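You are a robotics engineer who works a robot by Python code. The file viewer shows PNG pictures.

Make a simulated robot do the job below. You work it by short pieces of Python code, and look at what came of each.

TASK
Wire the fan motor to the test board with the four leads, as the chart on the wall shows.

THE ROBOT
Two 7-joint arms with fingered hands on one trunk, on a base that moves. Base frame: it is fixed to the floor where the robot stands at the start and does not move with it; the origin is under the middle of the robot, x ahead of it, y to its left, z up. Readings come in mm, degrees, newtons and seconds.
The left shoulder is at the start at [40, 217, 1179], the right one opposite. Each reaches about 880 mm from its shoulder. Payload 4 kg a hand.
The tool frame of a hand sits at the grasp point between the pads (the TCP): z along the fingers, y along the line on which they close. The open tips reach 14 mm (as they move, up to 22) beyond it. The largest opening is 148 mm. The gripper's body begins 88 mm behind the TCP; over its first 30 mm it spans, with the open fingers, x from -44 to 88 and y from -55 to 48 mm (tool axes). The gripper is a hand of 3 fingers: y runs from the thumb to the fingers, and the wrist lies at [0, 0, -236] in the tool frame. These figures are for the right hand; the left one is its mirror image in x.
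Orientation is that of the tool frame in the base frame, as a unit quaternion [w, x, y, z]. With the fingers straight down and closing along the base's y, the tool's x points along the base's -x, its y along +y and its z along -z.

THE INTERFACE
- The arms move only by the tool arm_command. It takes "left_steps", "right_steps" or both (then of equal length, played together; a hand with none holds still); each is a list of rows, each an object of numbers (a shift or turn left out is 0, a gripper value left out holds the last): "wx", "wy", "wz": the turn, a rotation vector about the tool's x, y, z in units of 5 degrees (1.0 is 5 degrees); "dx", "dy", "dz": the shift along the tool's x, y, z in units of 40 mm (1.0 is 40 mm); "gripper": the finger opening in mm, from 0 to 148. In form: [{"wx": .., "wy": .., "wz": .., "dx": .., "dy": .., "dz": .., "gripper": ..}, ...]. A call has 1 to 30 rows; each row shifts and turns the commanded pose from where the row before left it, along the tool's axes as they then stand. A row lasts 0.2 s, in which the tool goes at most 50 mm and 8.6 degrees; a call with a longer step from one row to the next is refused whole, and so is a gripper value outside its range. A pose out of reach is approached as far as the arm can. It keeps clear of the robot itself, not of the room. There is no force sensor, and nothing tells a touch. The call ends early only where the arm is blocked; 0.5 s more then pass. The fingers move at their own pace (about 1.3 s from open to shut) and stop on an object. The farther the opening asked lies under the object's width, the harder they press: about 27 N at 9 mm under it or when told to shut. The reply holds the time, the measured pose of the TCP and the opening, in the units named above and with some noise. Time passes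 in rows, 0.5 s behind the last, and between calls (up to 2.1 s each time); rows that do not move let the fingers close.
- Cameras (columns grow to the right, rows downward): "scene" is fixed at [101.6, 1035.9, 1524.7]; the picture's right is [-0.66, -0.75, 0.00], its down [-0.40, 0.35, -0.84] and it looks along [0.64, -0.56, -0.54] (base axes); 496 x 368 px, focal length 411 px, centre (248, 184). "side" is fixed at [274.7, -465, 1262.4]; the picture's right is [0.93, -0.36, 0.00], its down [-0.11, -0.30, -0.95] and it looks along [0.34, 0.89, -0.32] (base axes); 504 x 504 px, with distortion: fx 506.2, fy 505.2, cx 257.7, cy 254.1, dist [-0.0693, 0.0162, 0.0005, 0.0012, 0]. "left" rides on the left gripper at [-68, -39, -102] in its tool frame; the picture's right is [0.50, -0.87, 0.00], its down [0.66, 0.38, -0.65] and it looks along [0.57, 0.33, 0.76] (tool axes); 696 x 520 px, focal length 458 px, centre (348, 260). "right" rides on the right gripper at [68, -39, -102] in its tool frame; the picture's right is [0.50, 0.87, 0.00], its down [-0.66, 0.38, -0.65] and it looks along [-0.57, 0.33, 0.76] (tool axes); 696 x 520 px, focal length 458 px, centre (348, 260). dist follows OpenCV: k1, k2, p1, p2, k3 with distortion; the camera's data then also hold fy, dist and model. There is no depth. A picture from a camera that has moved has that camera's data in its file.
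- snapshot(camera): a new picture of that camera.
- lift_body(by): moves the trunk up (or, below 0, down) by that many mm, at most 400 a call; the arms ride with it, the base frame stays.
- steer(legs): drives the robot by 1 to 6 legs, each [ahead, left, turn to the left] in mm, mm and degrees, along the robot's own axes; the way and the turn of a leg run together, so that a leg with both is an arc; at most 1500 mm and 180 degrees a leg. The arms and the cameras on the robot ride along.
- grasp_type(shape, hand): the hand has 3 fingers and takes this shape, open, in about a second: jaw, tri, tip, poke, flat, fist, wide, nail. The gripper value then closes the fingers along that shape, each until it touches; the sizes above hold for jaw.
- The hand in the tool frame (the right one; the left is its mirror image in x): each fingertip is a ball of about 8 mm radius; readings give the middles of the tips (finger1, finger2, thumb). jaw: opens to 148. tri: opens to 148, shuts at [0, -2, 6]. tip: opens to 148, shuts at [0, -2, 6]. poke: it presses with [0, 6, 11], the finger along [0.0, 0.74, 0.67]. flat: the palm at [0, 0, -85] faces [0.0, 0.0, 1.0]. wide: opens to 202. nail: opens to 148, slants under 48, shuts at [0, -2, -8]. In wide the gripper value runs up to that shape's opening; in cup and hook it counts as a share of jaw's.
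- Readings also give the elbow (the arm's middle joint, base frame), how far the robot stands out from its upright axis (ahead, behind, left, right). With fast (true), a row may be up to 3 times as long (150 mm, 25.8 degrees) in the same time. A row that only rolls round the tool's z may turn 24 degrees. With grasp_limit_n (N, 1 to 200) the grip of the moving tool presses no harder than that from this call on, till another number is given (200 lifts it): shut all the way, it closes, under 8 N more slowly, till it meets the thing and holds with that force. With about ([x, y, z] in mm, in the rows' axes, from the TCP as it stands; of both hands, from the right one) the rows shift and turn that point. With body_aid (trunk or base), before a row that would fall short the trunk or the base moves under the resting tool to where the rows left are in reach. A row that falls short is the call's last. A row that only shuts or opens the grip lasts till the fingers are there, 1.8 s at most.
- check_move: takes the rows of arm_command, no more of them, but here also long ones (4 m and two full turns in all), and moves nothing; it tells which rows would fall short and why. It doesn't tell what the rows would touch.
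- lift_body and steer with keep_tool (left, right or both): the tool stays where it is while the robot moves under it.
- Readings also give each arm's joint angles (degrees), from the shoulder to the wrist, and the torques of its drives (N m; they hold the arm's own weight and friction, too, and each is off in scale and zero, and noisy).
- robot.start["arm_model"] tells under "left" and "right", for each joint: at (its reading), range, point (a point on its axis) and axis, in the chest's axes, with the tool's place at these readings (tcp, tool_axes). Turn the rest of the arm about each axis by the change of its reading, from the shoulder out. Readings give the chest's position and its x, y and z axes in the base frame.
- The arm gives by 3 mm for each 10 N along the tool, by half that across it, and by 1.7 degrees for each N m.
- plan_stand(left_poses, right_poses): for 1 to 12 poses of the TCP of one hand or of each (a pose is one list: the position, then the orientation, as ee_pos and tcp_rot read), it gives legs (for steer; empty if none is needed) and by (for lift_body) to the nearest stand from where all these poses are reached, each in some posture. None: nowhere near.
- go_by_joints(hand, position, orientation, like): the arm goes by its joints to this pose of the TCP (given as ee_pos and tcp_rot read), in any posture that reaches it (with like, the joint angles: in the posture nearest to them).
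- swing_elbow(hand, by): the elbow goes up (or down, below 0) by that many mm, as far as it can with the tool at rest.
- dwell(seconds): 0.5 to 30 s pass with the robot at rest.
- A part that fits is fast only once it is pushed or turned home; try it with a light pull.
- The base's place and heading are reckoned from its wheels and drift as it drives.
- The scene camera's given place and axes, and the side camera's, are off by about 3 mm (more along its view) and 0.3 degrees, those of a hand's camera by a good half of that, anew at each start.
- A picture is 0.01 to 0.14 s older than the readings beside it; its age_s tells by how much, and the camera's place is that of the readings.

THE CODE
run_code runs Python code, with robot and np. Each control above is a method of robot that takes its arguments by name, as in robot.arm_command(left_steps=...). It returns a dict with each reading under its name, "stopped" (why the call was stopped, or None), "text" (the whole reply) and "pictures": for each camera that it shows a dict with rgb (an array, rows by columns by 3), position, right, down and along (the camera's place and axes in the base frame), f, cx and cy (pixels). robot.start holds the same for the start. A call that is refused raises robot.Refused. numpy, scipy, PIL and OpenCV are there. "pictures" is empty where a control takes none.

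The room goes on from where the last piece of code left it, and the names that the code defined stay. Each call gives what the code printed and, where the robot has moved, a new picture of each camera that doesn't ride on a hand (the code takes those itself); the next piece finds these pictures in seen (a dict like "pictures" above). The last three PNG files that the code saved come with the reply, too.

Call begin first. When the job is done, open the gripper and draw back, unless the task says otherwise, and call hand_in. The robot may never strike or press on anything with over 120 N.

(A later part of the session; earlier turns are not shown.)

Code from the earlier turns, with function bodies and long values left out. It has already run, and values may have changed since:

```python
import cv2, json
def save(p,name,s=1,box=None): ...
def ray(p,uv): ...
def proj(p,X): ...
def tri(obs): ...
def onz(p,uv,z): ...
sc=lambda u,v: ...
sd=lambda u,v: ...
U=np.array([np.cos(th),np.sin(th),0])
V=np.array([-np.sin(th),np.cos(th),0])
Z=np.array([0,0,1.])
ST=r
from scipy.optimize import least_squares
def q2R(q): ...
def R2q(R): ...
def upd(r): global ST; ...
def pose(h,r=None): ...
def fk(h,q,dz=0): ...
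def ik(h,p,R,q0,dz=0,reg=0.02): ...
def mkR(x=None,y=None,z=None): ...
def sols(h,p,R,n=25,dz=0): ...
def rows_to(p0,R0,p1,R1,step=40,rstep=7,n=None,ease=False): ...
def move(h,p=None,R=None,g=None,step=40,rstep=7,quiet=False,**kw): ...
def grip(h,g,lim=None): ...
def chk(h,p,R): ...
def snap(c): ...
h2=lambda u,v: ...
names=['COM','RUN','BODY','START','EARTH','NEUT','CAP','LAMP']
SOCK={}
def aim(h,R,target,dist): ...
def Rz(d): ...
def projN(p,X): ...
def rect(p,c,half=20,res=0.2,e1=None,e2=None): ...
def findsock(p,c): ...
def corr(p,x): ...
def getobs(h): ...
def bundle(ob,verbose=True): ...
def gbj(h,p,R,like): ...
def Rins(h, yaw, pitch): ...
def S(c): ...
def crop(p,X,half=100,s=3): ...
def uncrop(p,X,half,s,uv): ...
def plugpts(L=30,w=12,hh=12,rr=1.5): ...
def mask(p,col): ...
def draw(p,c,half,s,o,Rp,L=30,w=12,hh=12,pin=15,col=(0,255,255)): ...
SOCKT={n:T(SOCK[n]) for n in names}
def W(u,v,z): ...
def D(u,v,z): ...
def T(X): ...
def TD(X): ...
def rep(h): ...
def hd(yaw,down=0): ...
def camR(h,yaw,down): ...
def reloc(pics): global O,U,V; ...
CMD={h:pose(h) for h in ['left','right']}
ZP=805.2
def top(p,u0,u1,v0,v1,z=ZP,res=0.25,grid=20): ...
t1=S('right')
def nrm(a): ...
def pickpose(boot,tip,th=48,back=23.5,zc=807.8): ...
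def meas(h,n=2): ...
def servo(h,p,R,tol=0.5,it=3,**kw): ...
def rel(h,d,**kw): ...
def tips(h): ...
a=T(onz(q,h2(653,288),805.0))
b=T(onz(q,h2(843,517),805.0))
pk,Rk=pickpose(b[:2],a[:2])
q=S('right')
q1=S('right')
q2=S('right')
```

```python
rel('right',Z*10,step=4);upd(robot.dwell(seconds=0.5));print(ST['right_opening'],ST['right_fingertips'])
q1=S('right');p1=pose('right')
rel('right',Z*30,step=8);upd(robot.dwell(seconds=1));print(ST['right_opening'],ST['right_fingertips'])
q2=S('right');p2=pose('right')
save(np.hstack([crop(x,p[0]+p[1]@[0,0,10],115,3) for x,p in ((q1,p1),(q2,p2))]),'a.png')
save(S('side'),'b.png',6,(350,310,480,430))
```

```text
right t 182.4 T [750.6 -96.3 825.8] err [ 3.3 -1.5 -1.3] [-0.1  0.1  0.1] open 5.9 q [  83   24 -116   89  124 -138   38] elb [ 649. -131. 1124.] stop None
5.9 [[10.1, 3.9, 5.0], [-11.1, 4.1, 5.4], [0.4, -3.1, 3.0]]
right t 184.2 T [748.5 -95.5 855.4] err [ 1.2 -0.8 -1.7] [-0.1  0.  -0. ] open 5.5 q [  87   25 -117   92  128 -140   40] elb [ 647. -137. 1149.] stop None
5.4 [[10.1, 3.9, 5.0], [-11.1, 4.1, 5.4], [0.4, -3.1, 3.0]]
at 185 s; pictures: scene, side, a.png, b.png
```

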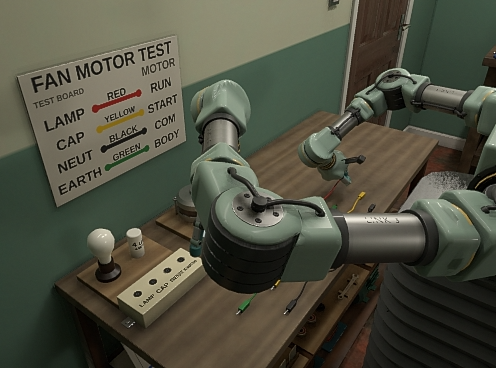

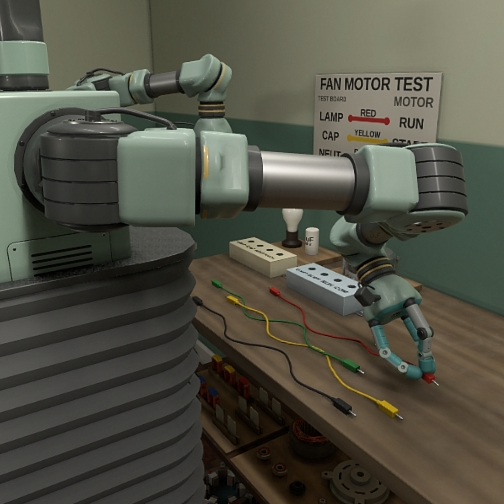

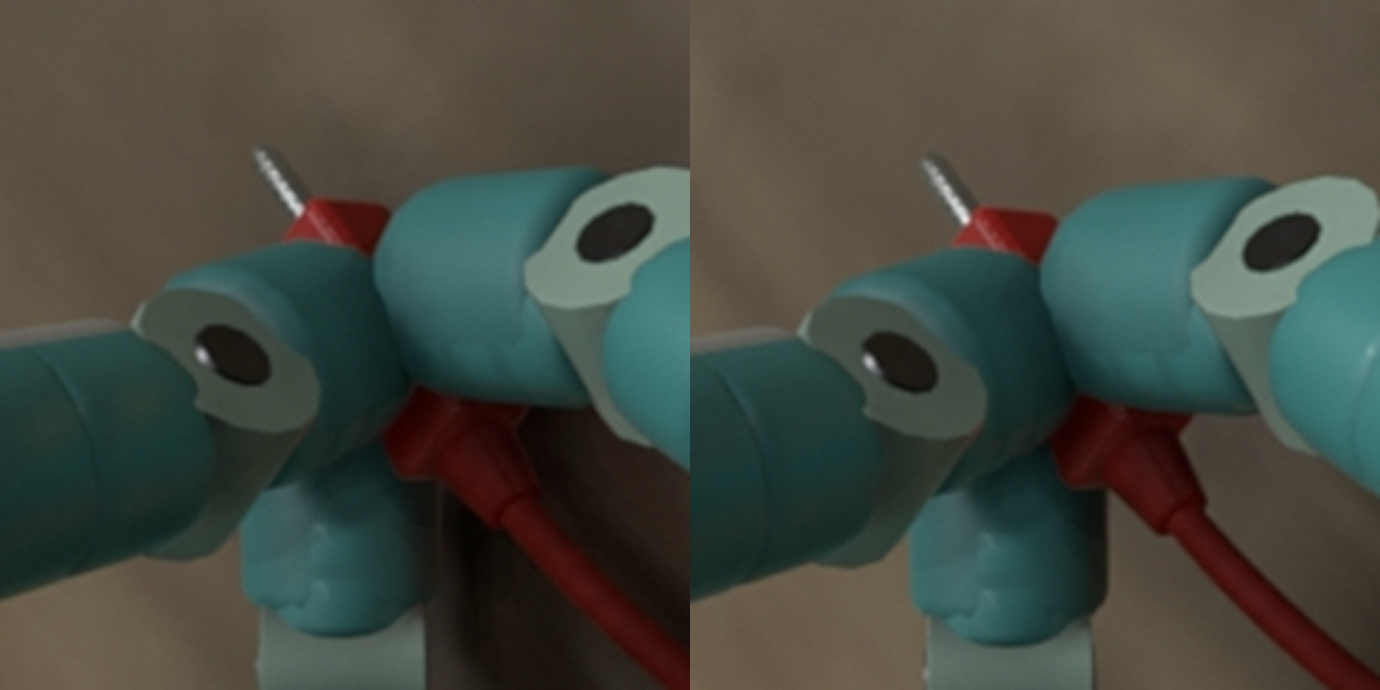

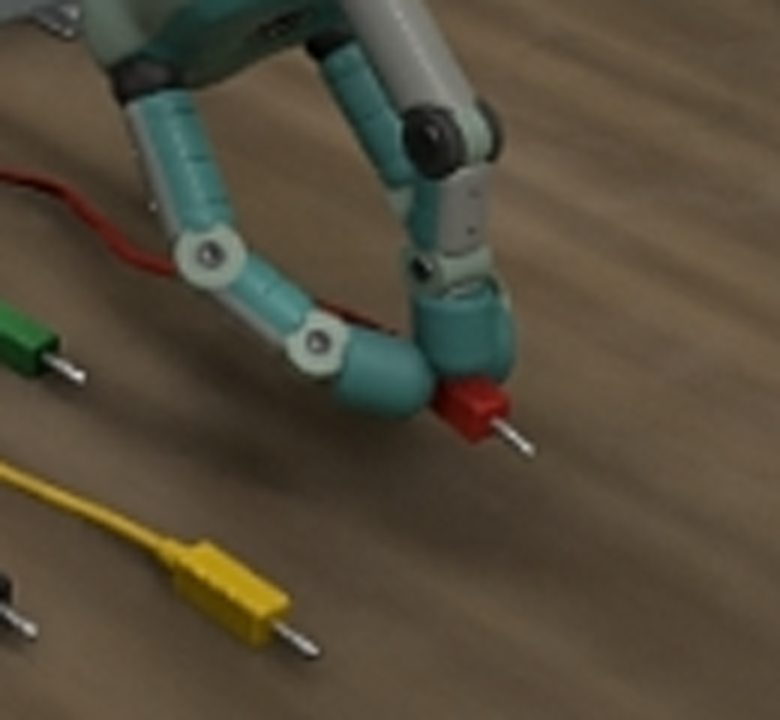

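```python
def Rplug(a_t,yaw): return mkR(x=hd(yaw),z=-Z)@mkR(x=np.array([0,0,1.]),z=a_t).T
a_t=np.array([0,-np.cos(np.radians(50)),np.sin(np.radians(50))])
move('right',W(760,0,900),Rk,step=25)
chk('right',W(790,100,930),Rplug(a_t,80))
move('right',W(790,100,930),Rplug(a_t,80),step=25,rstep=6)
move('right',W(820,200,930),Rplug(a_t,45),step=25,rstep=6)
print(ST['right_opening'],ST['right_fingertips'])
q2=S('right');save(q2,'a.png',2)
```

```text
right t 186.7 T [761.4  -2.6 899.5] err [ 1.4 -2.6 -0.5] [ 0.   0.1 -0. ] open 5.1 q [  94   12 -119   86  142 -140   43] elb [ 670.  -57. 1188.] stop None
every row is in reach
right fingertips at the last pose, as now bent (base frame): [[739.0, 276.0, 928.0], [760.0, 277.0, 928.0], [749.0, 271.0, 924.0]]
right t 190.3 T [791.6  97.7 929.9] err [ 1.6 -2.3 -0.1] [ 0.  -0.1 -0.1] open 5.4 q [ 58  42 -52 101 115 -87  -6] elb [ 560. -233. 1037.] stop None
right t 192.4 T [822.9 197.8 929. ] err [ 2.9 -2.2 -1. ] [ 0.2 -0.2 -0.2] open 5.8 q [ 60  28 -61 111  77 -90  53] elb [ 606. -152. 1020.] stop None
5.8 [[10.0, 3.1, 3.5], [-10.6, 2.7, 3.9], [-0.5, -2.5, 2.9]]
at 192 s; pictures: scene, side, a.png
```

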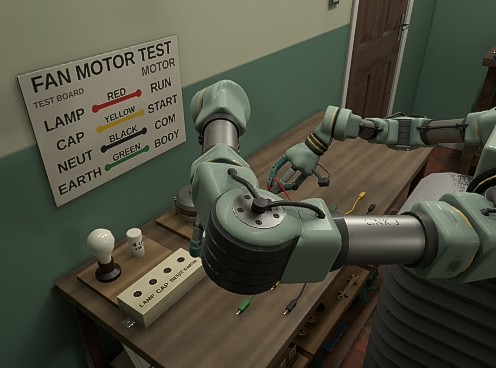

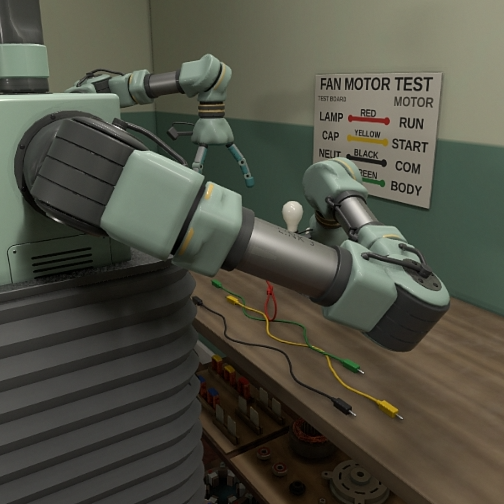

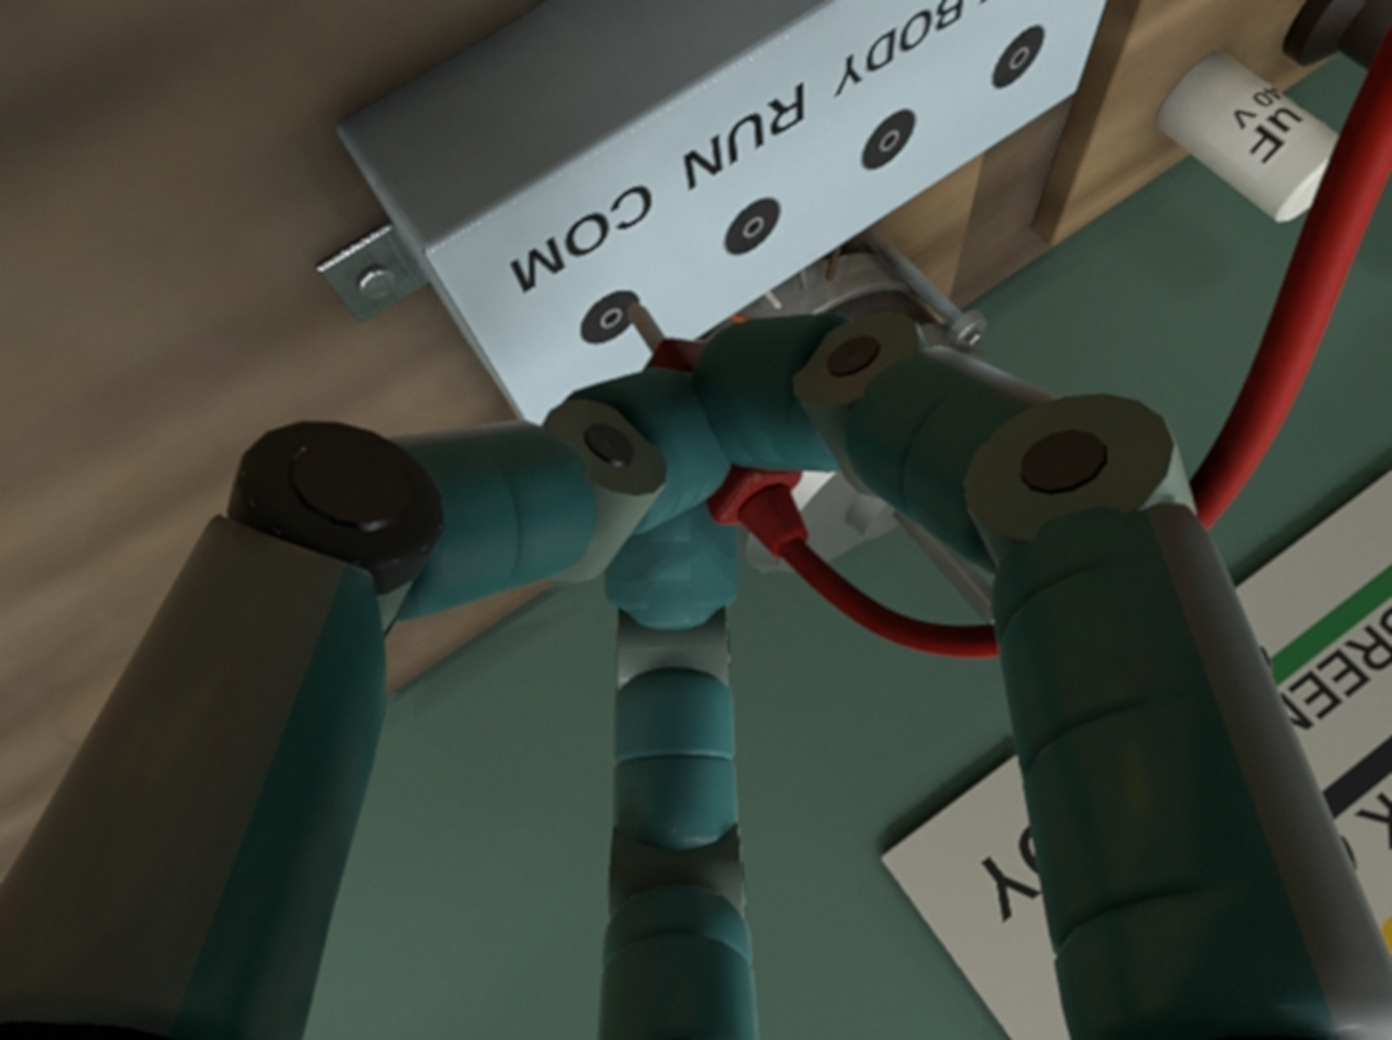

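```python
pp,RR=pose('right');c=pp+RR@[0,-8,22]
R=camR('left',-95,22);p=aim('left',R,c,290);print(T(p))
move('left',p+Z*40+V*60,R);move('left',p,R);upd(robot.dwell(seconds=0.5))
l1=S('left');r1=S('right');pp,RR=pose('right');c=pp+RR@[0,-8,22]
print(ST['right_opening'],ST['right_fingertips'])
save(np.hstack([crop(l1,c,50,7),crop(r1,c,100,3.5)]),'a.png');save(l1['rgb'][::-1,::-1],'b.png',2)
```

```text
[842.19 355.34 961.03]
left t 195.1 T [ 843.3  416.  1000.7] err [ 1.1  0.6 -0.3] [-0.1  0.  -0.2] open 147.9 q [  81   39  -65   74  139 -114  -82] elb [ 605.  635. 1142.] stop None
left t 196.6 T [844.3 356.3 961.3] err [2.1 0.9 0.3] [-0.1  0.  -0.2] open 147.9 q [  77   34  -65   77  131 -107  -80] elb [ 618.  607. 1116.] stop None
5.8 [[10.0, 3.1, 3.5], [-10.6, 2.7, 3.9], [-0.5, -2.5, 2.9]]
at 197 s; pictures: scene, side, a.png, b.png
```

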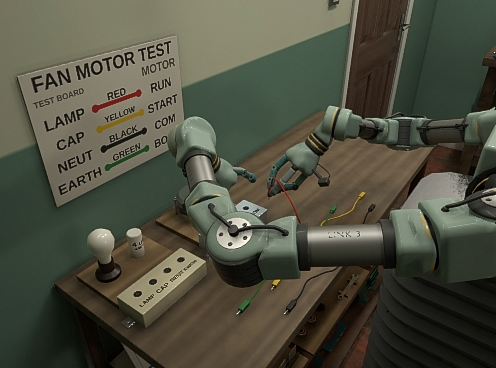

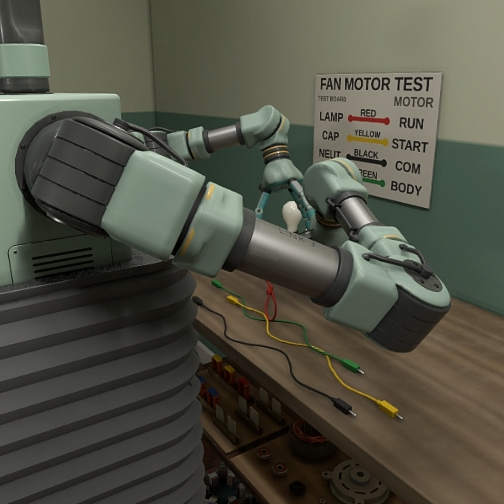

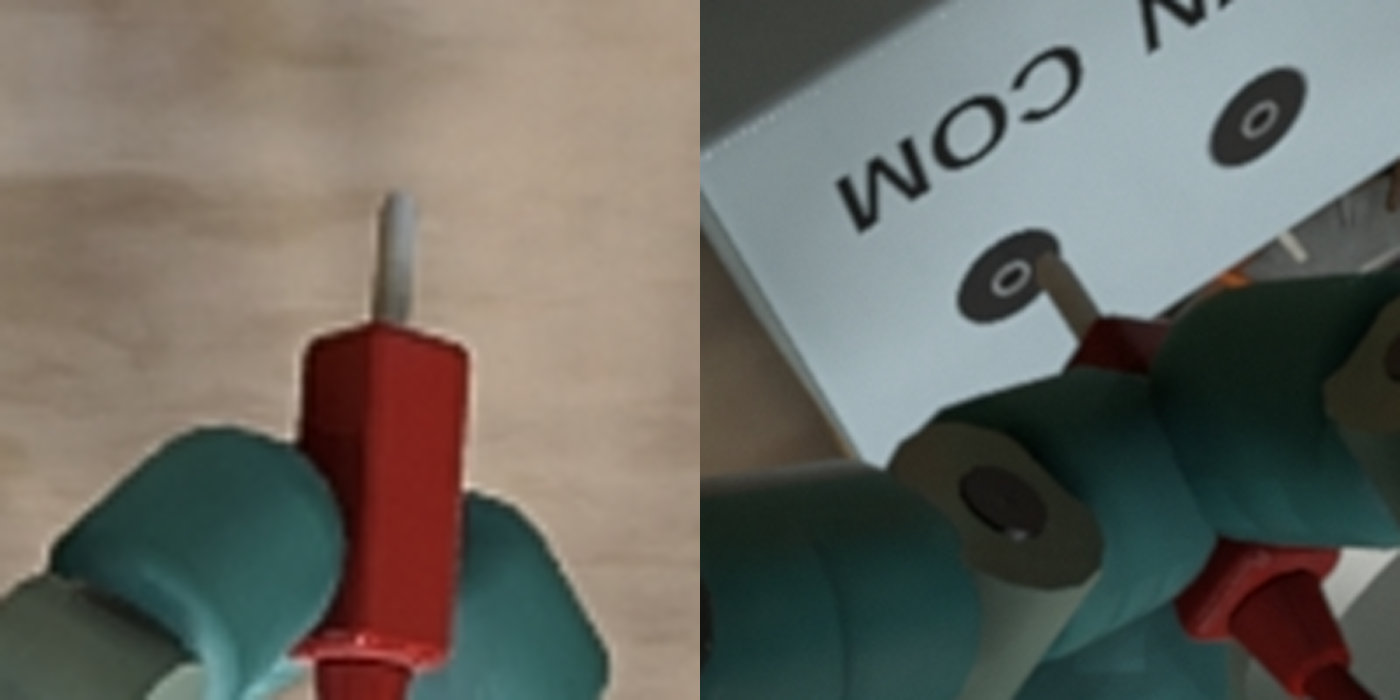

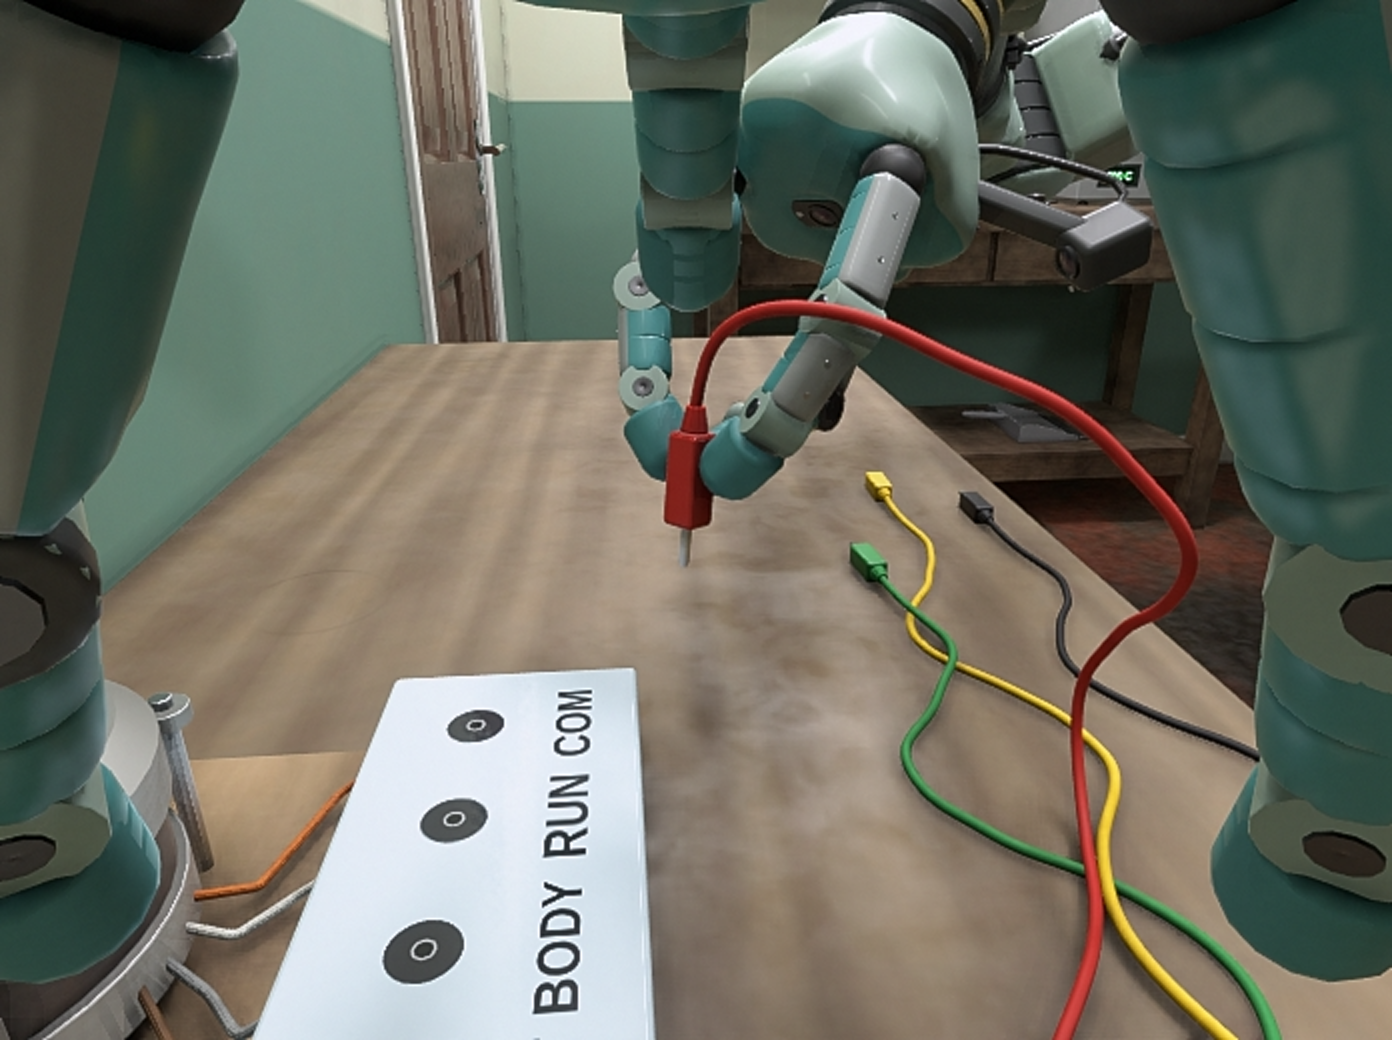

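```python
def r2(u,v): return (695-((u+.5)/2-.5),519-((v+.5)/2-.5))
def inhand(h,tipobs,bootobs,ps=None):
    pp,RR=ps or pose(h)
    t,e1=tri(tipobs);b,e2=tri(bootobs)
    tt=RR.T@(t-pp);a=nrm(RR.T@(t-b))
    print('tip',T(t),e1,'boot',T(b),e2,'len',np.linalg.norm(t-b).round(1),'tool tip',tt,'axis',a*100,'tilt',TD(nrm(t-b))*57.3)
    return tt,a
tt,a_t=inhand('right',[(l1,uncrop(l1,c,50,7,(399,192))),(r1,uncrop(r1,c,100,3.5,(339,253)))],[(l1,r2(696,409)),(r1,h2(792,546))])
```

```text
tip [833.29 208.95 893.8 ] [0.27 0.27] boot [828.81 204.16 944.58] [1.02 1.02] len 51.2 tool tip [  0.69 -10.64  37.14] axis [  0.49 -54.39  83.91] tilt [  5.01   5.36 -56.83]
at 197 s; pictures: none, as the robot has not moved
```

```python
R=camR('left',-92,27);p=aim('left',R,SOCK['RUN']+Z*20,290);print(T(p))
move('left',p+Z*30+V*20,R)
Ri=Rplug(a_t,45)
move('right',SOCK['RUN']+Z*35-Ri@tt,Ri,step=15,rstep=4)
move('left',p,R)
move('right',SOCK['RUN']+Z*14-Ri@tt,Ri,step=7)
servo('right',SOCK['RUN']+Z*7-Ri@tt,Ri,tol=0.8,step=3)
def sockfix(p,skip=()):
    # refine the camera's pose on the visible sockets
    ob=[(n,f[0]) for n in names if n not in skip for f in [findsock(p,SOCK[n])] if f]
    if not ob: print('no sockets');return p
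    def f(x):
        q=corr(p,x);return np.r_[np.ravel([(projN(q,SOCK[n])-uv)/0.12 for n,uv in ob]),x/np.array([.6,.6,.6,.1,.1,.1])]
    s=least_squares(f,np.zeros(6));print('fix',[n for n,_ in ob],s.x,'chi',(s.fun**2).sum().round(1))
    return corr(p,s.x)
def upview(p,c,half=25,res=0.08):
    # picture re-projected on a plane through c facing the camera, with world-up at the top
    n=nrm(c-p['position']);e1=nrm(np.cross(n,Z));e2=np.cross(n,e1)
    im,s=rect(p,c,half,res,e1,e2)
    back=lambda x,y:(p,projN(p,c+e1*(x*res-half)+e2*(y*res-half)))
    fwd=lambda X:(lambda Y:np.array([((Y-c)@e1+half)/res,((Y-c)@e2+half)/res]))(p['position']+(X-p['position'])*((c-p['position'])@n)/((X-p['position'])@n))
    return im.copy(),back,fwd
def look(h,sock,half=40,dz=22,gam=0.75,name='a.png',cams=('left','right')):
    global BK,PICS
    ims=[];BK=[];PICS=[]
    for cname in cams:
        p=sockfix(S(cname),skip=(sock,));PICS.append(p)
        im,back,fwd=upview(p,SOCK[sock]+Z*dz,half,half/350);im=(255*(im/255.)**gam).astype(np.uint8)
        for zz in range(0,62,4):
            x,y=fwd(SOCK[sock]+Z*zz);cv2.circle(im,(int(x*8),int(y*8)),10,(0,255,255),-1,cv2.LINE_AA,3)
        pp,RR=pose(h);x,y=fwd(pp+RR@tt);cv2.circle(im,(int(x*8),int(y*8)),24,(255,0,255),1,cv2.LINE_AA,3)
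        ims.append(im[:700,:700]);BK.append(back)
    save(np.hstack(ims),name)
look('right','RUN')
```

```text
[908.13 410.09 931.19]
left t 198.3 T [908.4 432.6 961.6] err [0.3 2.5 0.4] [-0.1  0.1 -0.2] open 147.9 q [  82   29  -65   51  131 -116  -92] elb [ 635.  578. 1140.] stop None
right t 200.8 T [897.  255.5 914.5] err [ 1.8  0.9 -1.6] [ 0.1 -0.1 -0.3] open 5.8 q [ 67  13 -63  83  81 -90  42] elb [ 647.  -59. 1047.] stop None
left t 201.8 T [911.3 412.9 934.3] err [3.2 2.8 3.1] [ 0.1 -0.1 -0.2] open 147.9 q [  79   27  -64   52  127 -112  -94] elb [ 639.  567. 1121.] stop None
right t 202.9 T [895.8 252.8 896.7] err [ 0.6 -1.8  1.6] [ 0.1 -0.1 -0.3] open 5.8 q [ 65  13 -63  83  79 -88  41] elb [ 642.  -59. 1037.] stop None
servo right 2 res [ 0.08 -0.19  1.17] [-0.14 -0.02 -0.17] q [ 65  12 -64  82  78 -87  40] elb [ 641.  -58. 1032.]
fix ['BODY', 'START'] [-0.26  0.34  0.08 -0.04 -0.01 -0.02] chi 0.8
fix ['BODY'] [ 0.2   0.06 -0.01 -0.    0.02  0.01] chi 0.2
at 209 s; pictures: scene, side, a.png
```

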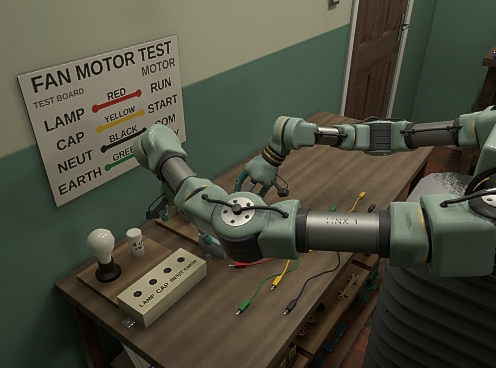

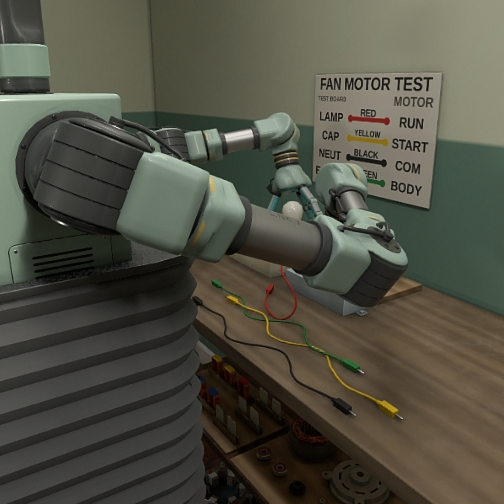

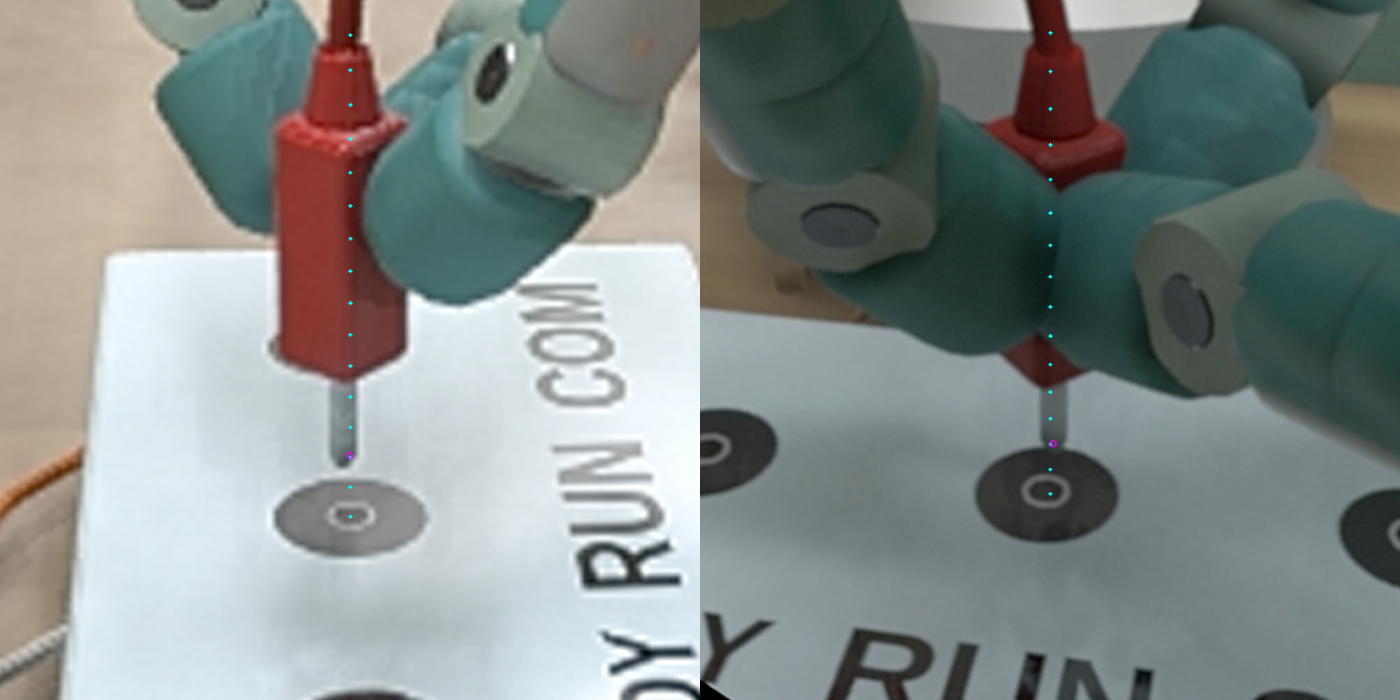

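```python
rel('right',D(-0.8,0.8,-4.5),step=2);upd(robot.dwell(seconds=0.5));print(T(pose('right')[0]+pose('right')[1]@tt)-SOCKT['RUN'],ST['right_joint torques'])
look('right','RUN',half=25,dz=10)
```

```text
right t 210.1 T [893.7 255.  884.1] err [-0.2 -1.3  0.1] [-0.2 -0.1 -0.4] open 5.8 q [ 64  12 -64  82  78 -86  40] elb [ 636.  -59. 1028.] stop None
[-1.59  0.5   2.9 ] [16.93, -3.04, 5.85, 3.64, -0.21, 0.26, -0.08]
fix ['BODY', 'START'] [-0.22  0.33  0.05 -0.04  0.   -0.02] chi 0.8
fix ['BODY', 'START'] [-1.22 -0.05 -1.27  0.08 -0.01 -0.02] chi 10.3
at 211 s; pictures: scene, side, a.png
```

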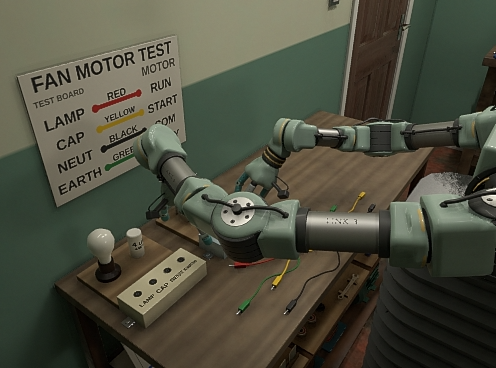

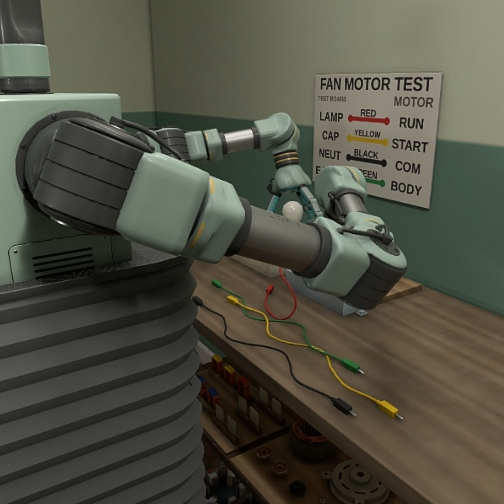

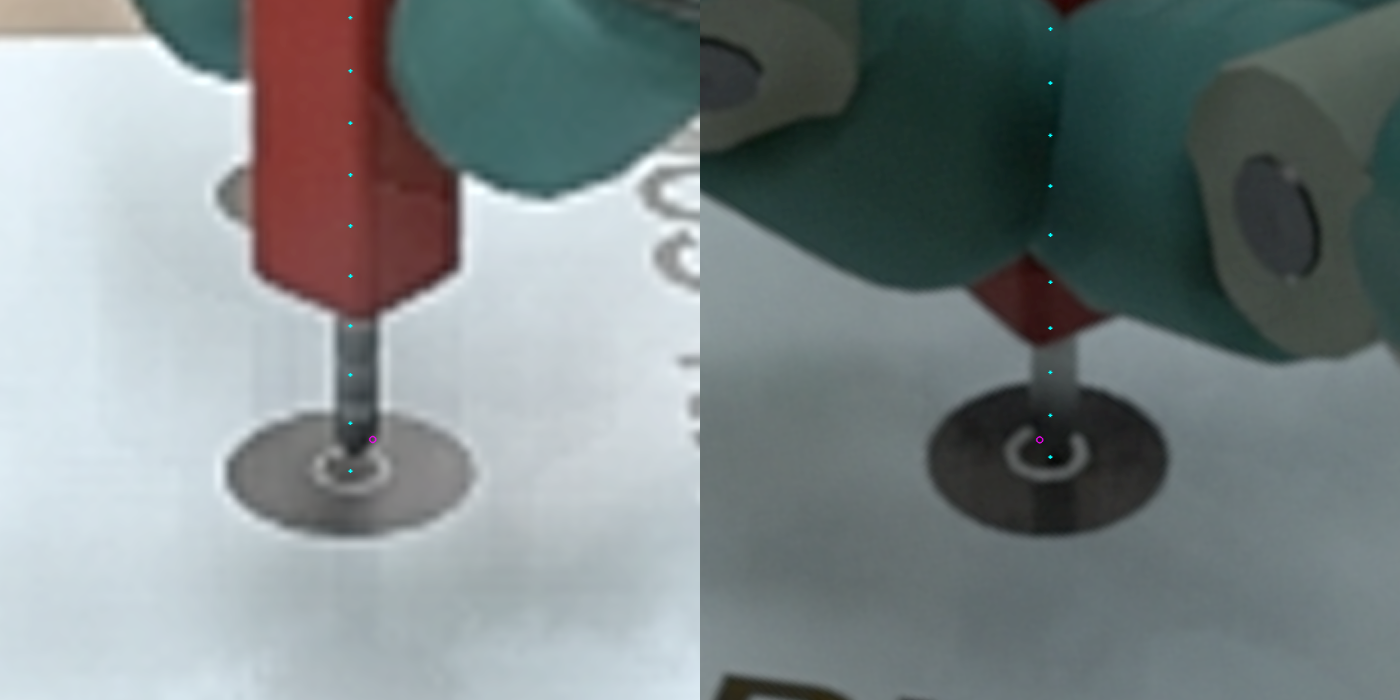

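```python
def tipnow(h,sock):
    pp,RR=pose(h);return TD(pp+RR@tt-SOCK[sock])
def down(h,sock,n,dz=2.0,lat=(0,0)):
    for i in range(n):
        rel(h,D(lat[0]/n,lat[1]/n,-dz),quiet=True);print(tipnow(h,sock),'cmd',TD(CMD[h][0]+CMD[h][1]@tt-SOCK[sock]),ST[h+'_joint torques'],ST[h+'_fingertips'])
down('right','RUN',3,2.0,(0.3,0.3))
look('right','RUN',half=25,dz=10)
```

```text
[0.18 1.53 0.8 ] cmd [-1.21  1.84  0.94] [16.36, -3.02, 5.92, 3.38, -0.31, 0.43, -0.11] [[10.0, 3.1, 3.5], [-10.6, 2.7, 3.9], [-0.5, -2.5, 2.9]]
[-0.2   2.13 -0.9 ] cmd [-1.11  1.94 -1.06] [16.3, -2.18, 5.82, 3.3, -0.16, 0.44, -0.15] [[10.0, 3.1, 3.5], [-10.6, 2.7, 3.9], [-0.2, -1.7, 1.4]]
[-0.58  2.73 -3.1 ] cmd [-1.01  2.04 -3.06] [14.93, -2.91, 5.1, 3.03, -0.37, 0.26, -0.17] [[10.0, 3.1, 3.5], [-10.6, 2.7, 3.9], [0.8, -1.1, 1.4]]
fix ['BODY', 'START'] [-0.26  0.44  0.06 -0.06 -0.   -0.02] chi 1.2
fix ['BODY', 'START'] [ 0.07  0.94 -1.1  -0.01  0.08  0.06] chi 7.7
at 212 s; pictures: scene, side, a.png
```

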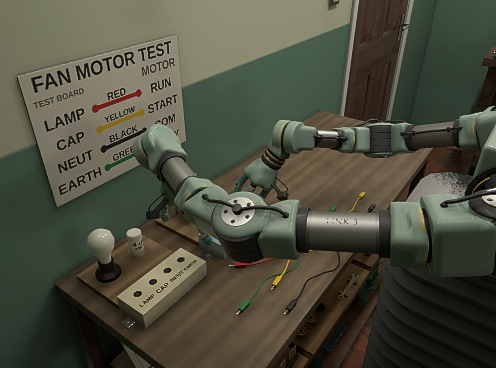

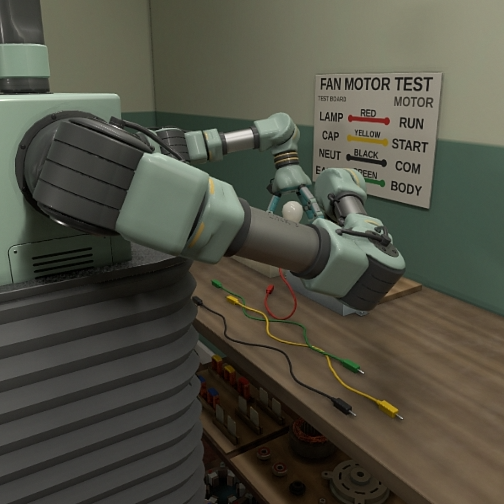

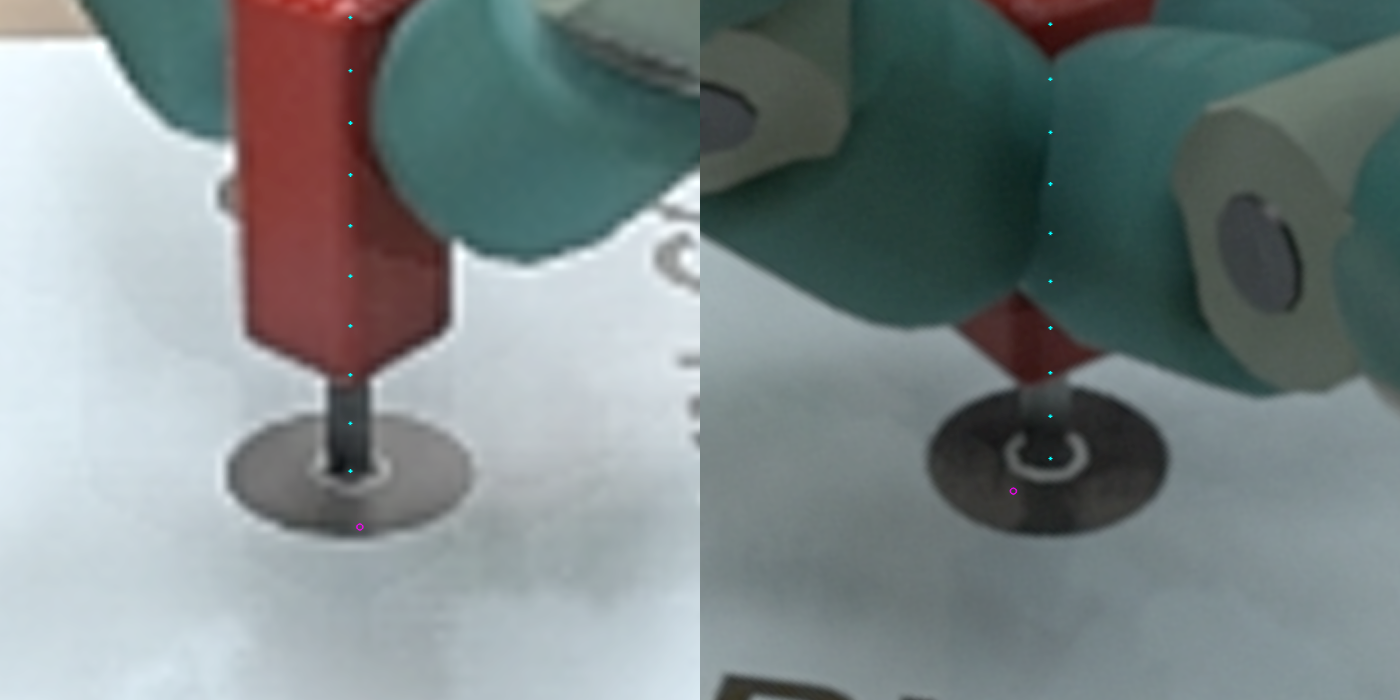

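```python
down('right','RUN',4,2.0,(-0.7,-1.0))
look('right','RUN',half=30,dz=12)
```

```text
[ 0.03  1.36 -2.1 ] cmd [-1.18  1.79 -5.06] [14.88, -1.61, 4.83, 2.77, -0.35, 0.03, -0.1] [[10.0, 3.1, 3.5], [-10.6, 2.7, 3.9], [0.8, -1.1, 1.4]]
[-1.13  1.21 -6.  ] cmd [-1.36  1.54 -7.06] [14.68, -1.72, 4.58, 3.22, -0.22, 0.1, -0.02] [[10.0, 3.1, 3.5], [-10.6, 2.7, 3.9], [0.8, -1.1, 1.4]]
[-0.16  0.86 -6.28] cmd [-1.53  1.29 -9.06] [13.97, -1.51, 4.31, 3.12, -0.18, 0.06, -0.12] [[10.0, 3.1, 3.5], [-10.6, 2.7, 3.9], [0.8, -1.1, 1.4]]
[-1.53  0.08 -8.43] cmd [ -1.71   1.04 -11.06] [12.22, -0.93, 3.03, 2.32, -0.28, -0.28, -0.18] [[9.8, 3.6, 4.4], [-10.6, 2.7, 3.9], [0.8, -1.1, 1.4]]
fix ['BODY', 'START'] [-0.2   0.34  0.06 -0.04  0.   -0.02] chi 0.8
fix ['BODY', 'START'] [-0.51  0.3  -0.38  0.01  0.   -0.03] chi 1.7
at 214 s; pictures: scene, side, a.png
```

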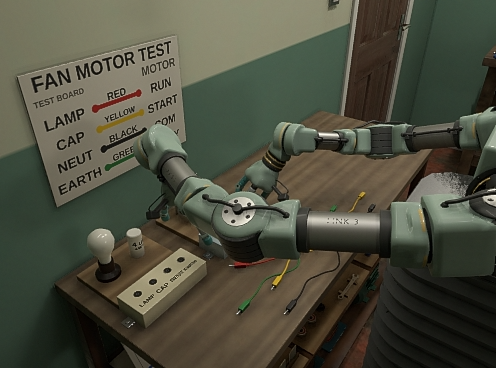

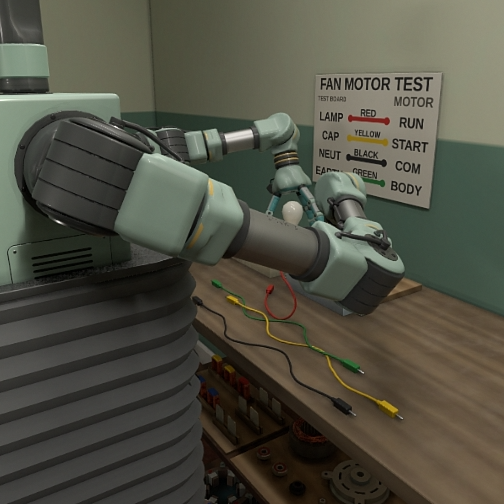

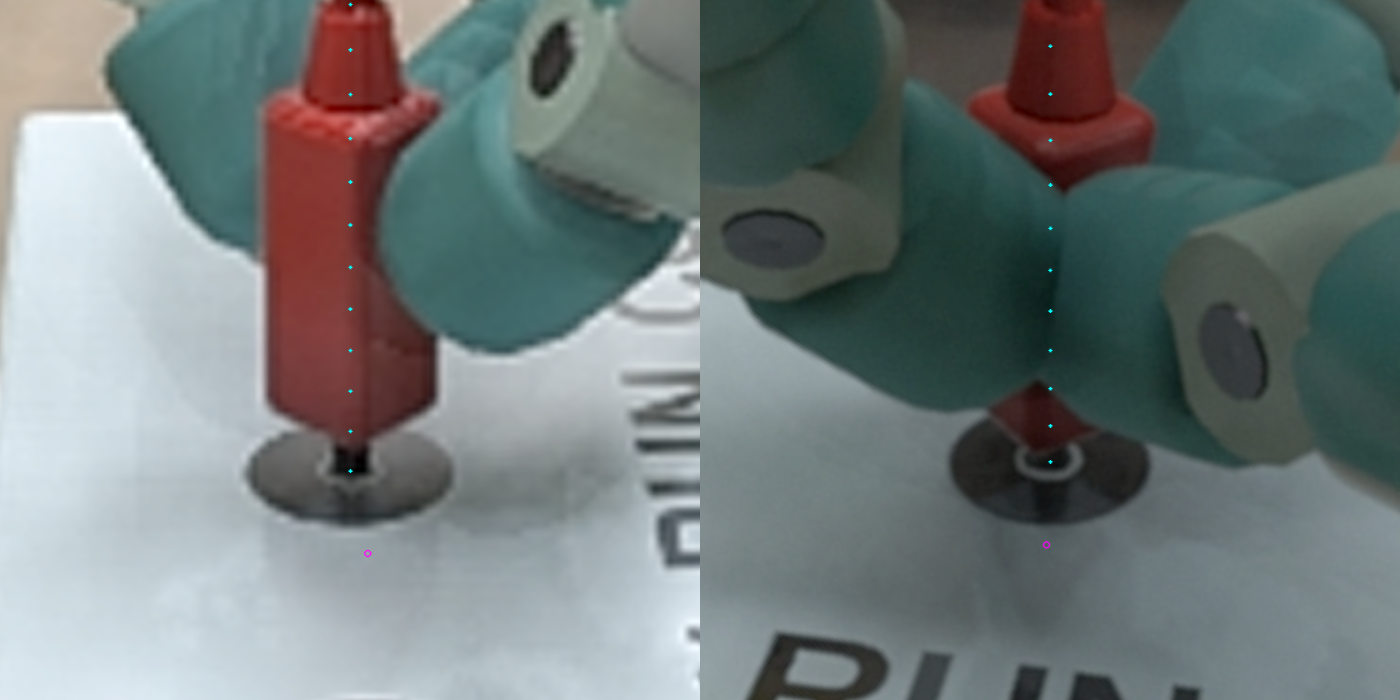

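```python
down('right','RUN',4,2.0,(0,0))
look('right','RUN',half=30,dz=12)
```

```text
[-0.09  0.49 -9.03] cmd [ -1.71   1.04 -13.06] [11.33, -1.62, 2.17, 1.12, -0.23, -0.38, -0.13] [[9.8, 3.6, 4.4], [-10.6, 2.7, 3.9], [0.8, -1.1, 1.4]]
[ 0.26  0.5  -9.31] cmd [ -1.71   1.04 -15.06] [11.04, -1.34, 2.22, 0.82, -0.26, -0.55, -0.12] [[9.8, 3.6, 4.4], [-10.6, 2.7, 3.9], [0.8, -1.1, 1.4]]
[  0.39   0.63 -12.28] cmd [ -1.71   1.04 -17.06] [11.66, -0.86, 2.31, 1.35, -0.39, -0.57, -0.08] [[9.8, 3.6, 4.4], [-10.6, 2.7, 3.9], [0.8, -1.1, 1.4]]
[ -0.95   0.95 -14.19] cmd [ -1.71   1.04 -19.06] [11.24, -1.52, 2.17, 1.29, -0.32, -0.46, -0.13] [[9.8, 3.6, 4.4], [-11.5, 4.0, 3.2], [0.8, -1.1, 1.4]]
fix ['BODY', 'START'] [ 0.18  0.37  0.3  -0.02  0.05 -0.01] chi 1.3
fix ['BODY', 'START'] [-1.23 -0.11  0.16 -0.01 -0.1   0.08] chi 6.6
at 217 s; pictures: scene, side, a.png
```

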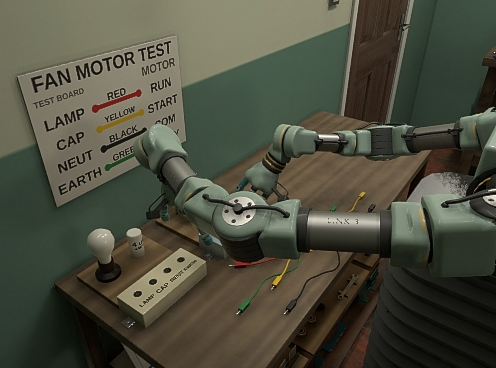

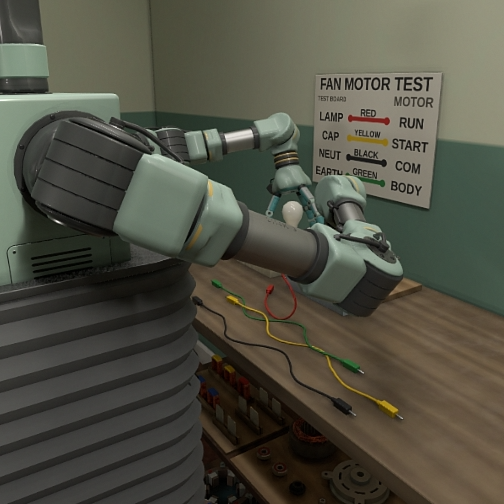

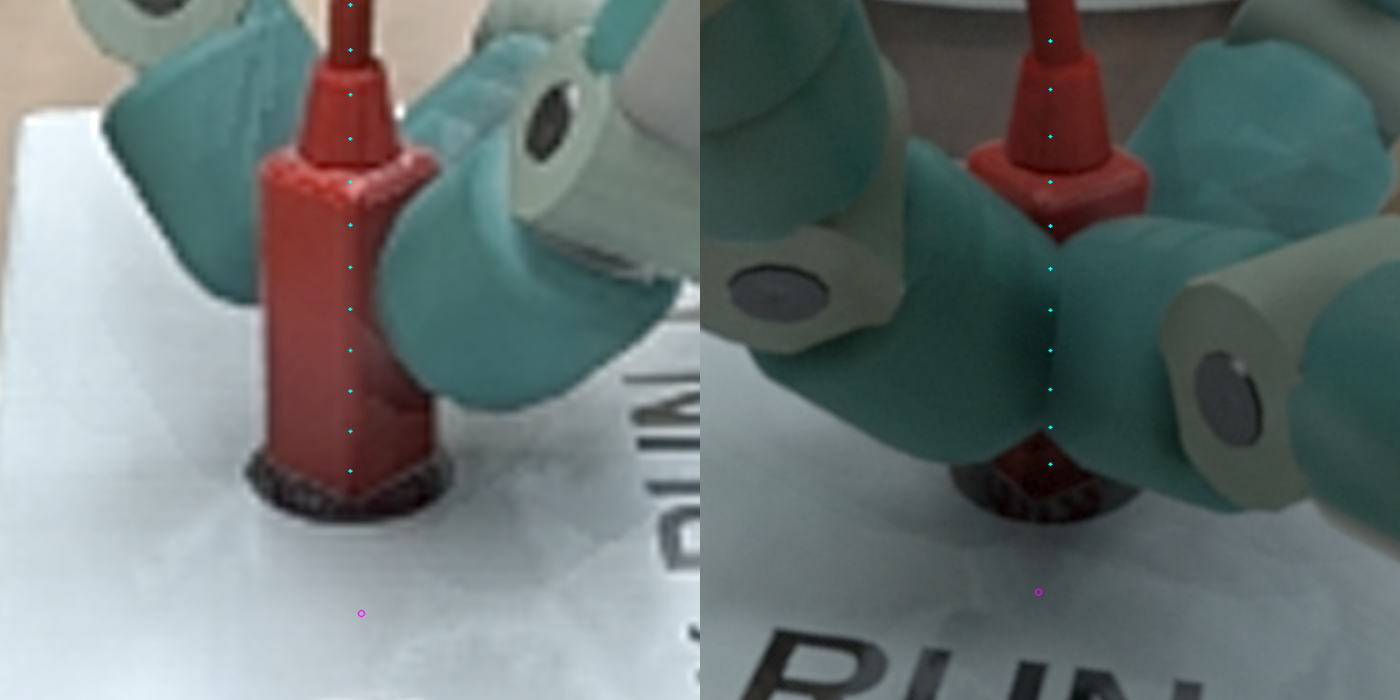

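```python
down('right','RUN',3,1.5,(0,0))
look('right','RUN',half=30,dz=12)
```

```text
[ -1.03   1.07 -14.29] cmd [ -1.71   1.04 -20.56] [10.76, -0.36, 2.24, 1.38, -0.26, -0.51, -0.14] [[9.8, 3.6, 4.4], [-11.5, 4.0, 3.2], [0.8, -1.1, 1.4]]
[ -1.56   0.61 -17.21] cmd [ -1.71   1.04 -22.06] [13.16, -1.6, 3.59, 1.94, -0.59, 0.06, -0.16] [[9.5, -0.3, 4.1], [-10.0, 1.4, 4.1], [-0.3, 3.1, -0.4]]
[ -1.41   0.75 -17.39] cmd [ -1.71   1.04 -23.56] [11.8, -1.37, 2.65, 0.77, -0.57, -0.2, -0.12] [[9.5, -0.5, 4.2], [-10.0, 1.4, 4.1], [-0.3, 3.1, -0.4]]
fix ['BODY', 'START'] [ 0.26  0.34  0.32 -0.01  0.05 -0.01] chi 1.5
fix ['BODY', 'START'] [-1.13  0.35 -0.98  0.03  0.   -0.  ] chi 7.4
at 218 s; pictures: scene, side, a.png
```

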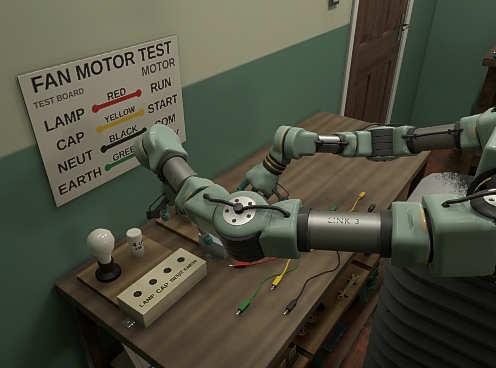

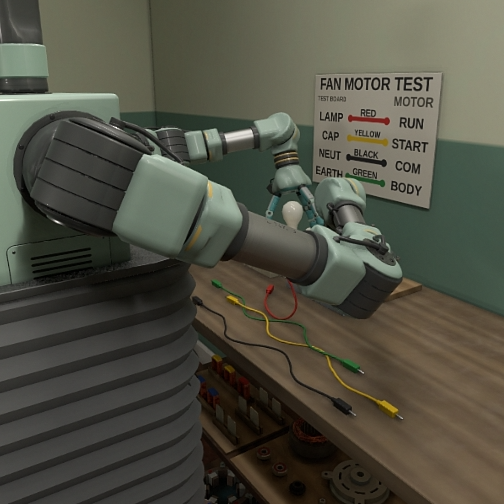

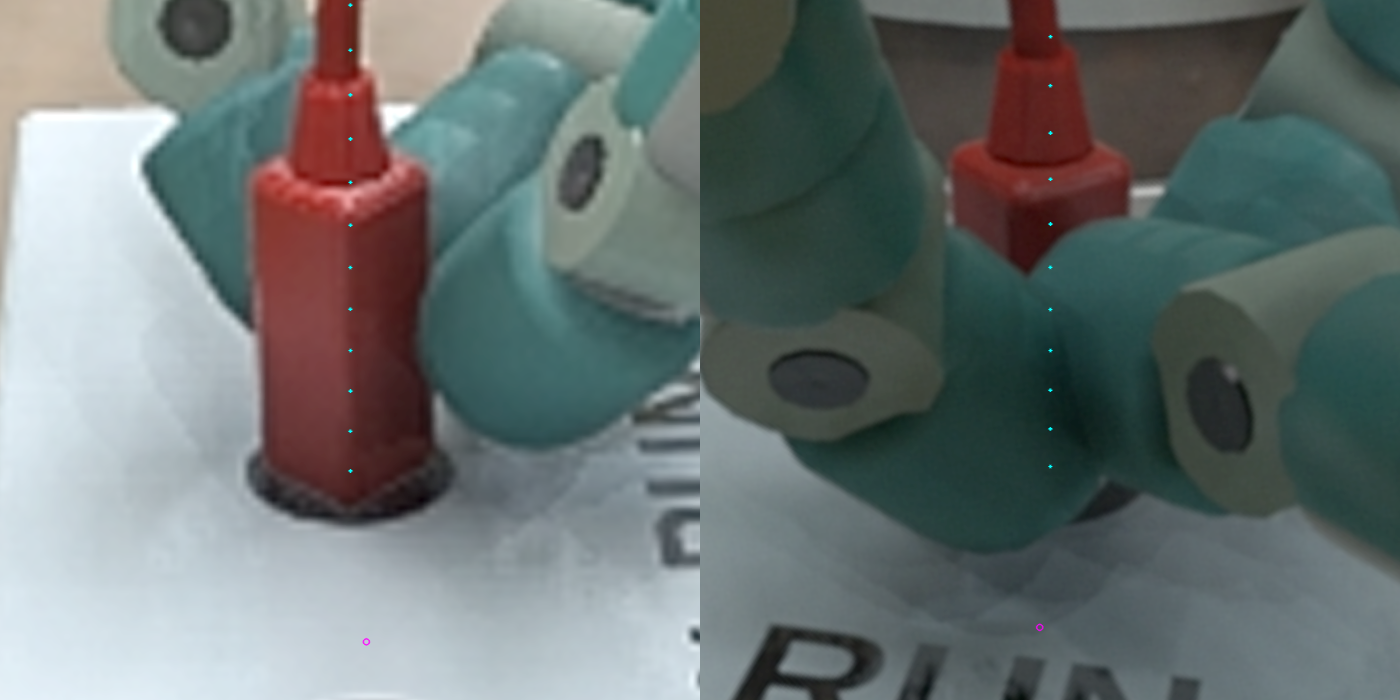

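```python
rel('right',Z*4,quiet=True)
grip('right',34);upd(robot.dwell(seconds=0.5))
rel('right',-hd(45)*22+Z*8,step=5)
rel('right',-hd(45)*25+Z*30,step=8)
look('right','RUN',half=30,dz=18)
save(S('left')['rgb'][::-1,::-1],'b.png',2)
```

```text
right open 33.3 [[22.8, 13.5, 6.6], [-22.5, 12.7, 6.3], [-0.4, -19.9, 3.5]]
right t 222.6 T [880.7 242.2 874.9] err [2.7 2.1 5.4] [ 0.2 -0.2  0.1] open 34.4 q [ 62  15 -64  86  77 -86  41] elb [ 629.  -77. 1019.] stop None
right t 224.5 T [862.  220.5 897.6] err [ 1.7 -1.9 -1.9] [0.1 0.1 0. ] open 33.4 q [ 64  20 -64  94  81 -90  46] elb [ 631. -104. 1032.] stop None
fix ['BODY', 'START'] [ 1.23 -0.2   0.22  0.04  0.01  0.1 ] chi 8.7
fix ['BODY'] [-0.53 -0.68 -0.1   0.07 -0.05 -0.04] chi 2.9
at 225 s; pictures: scene, side, a.png, b.png
```

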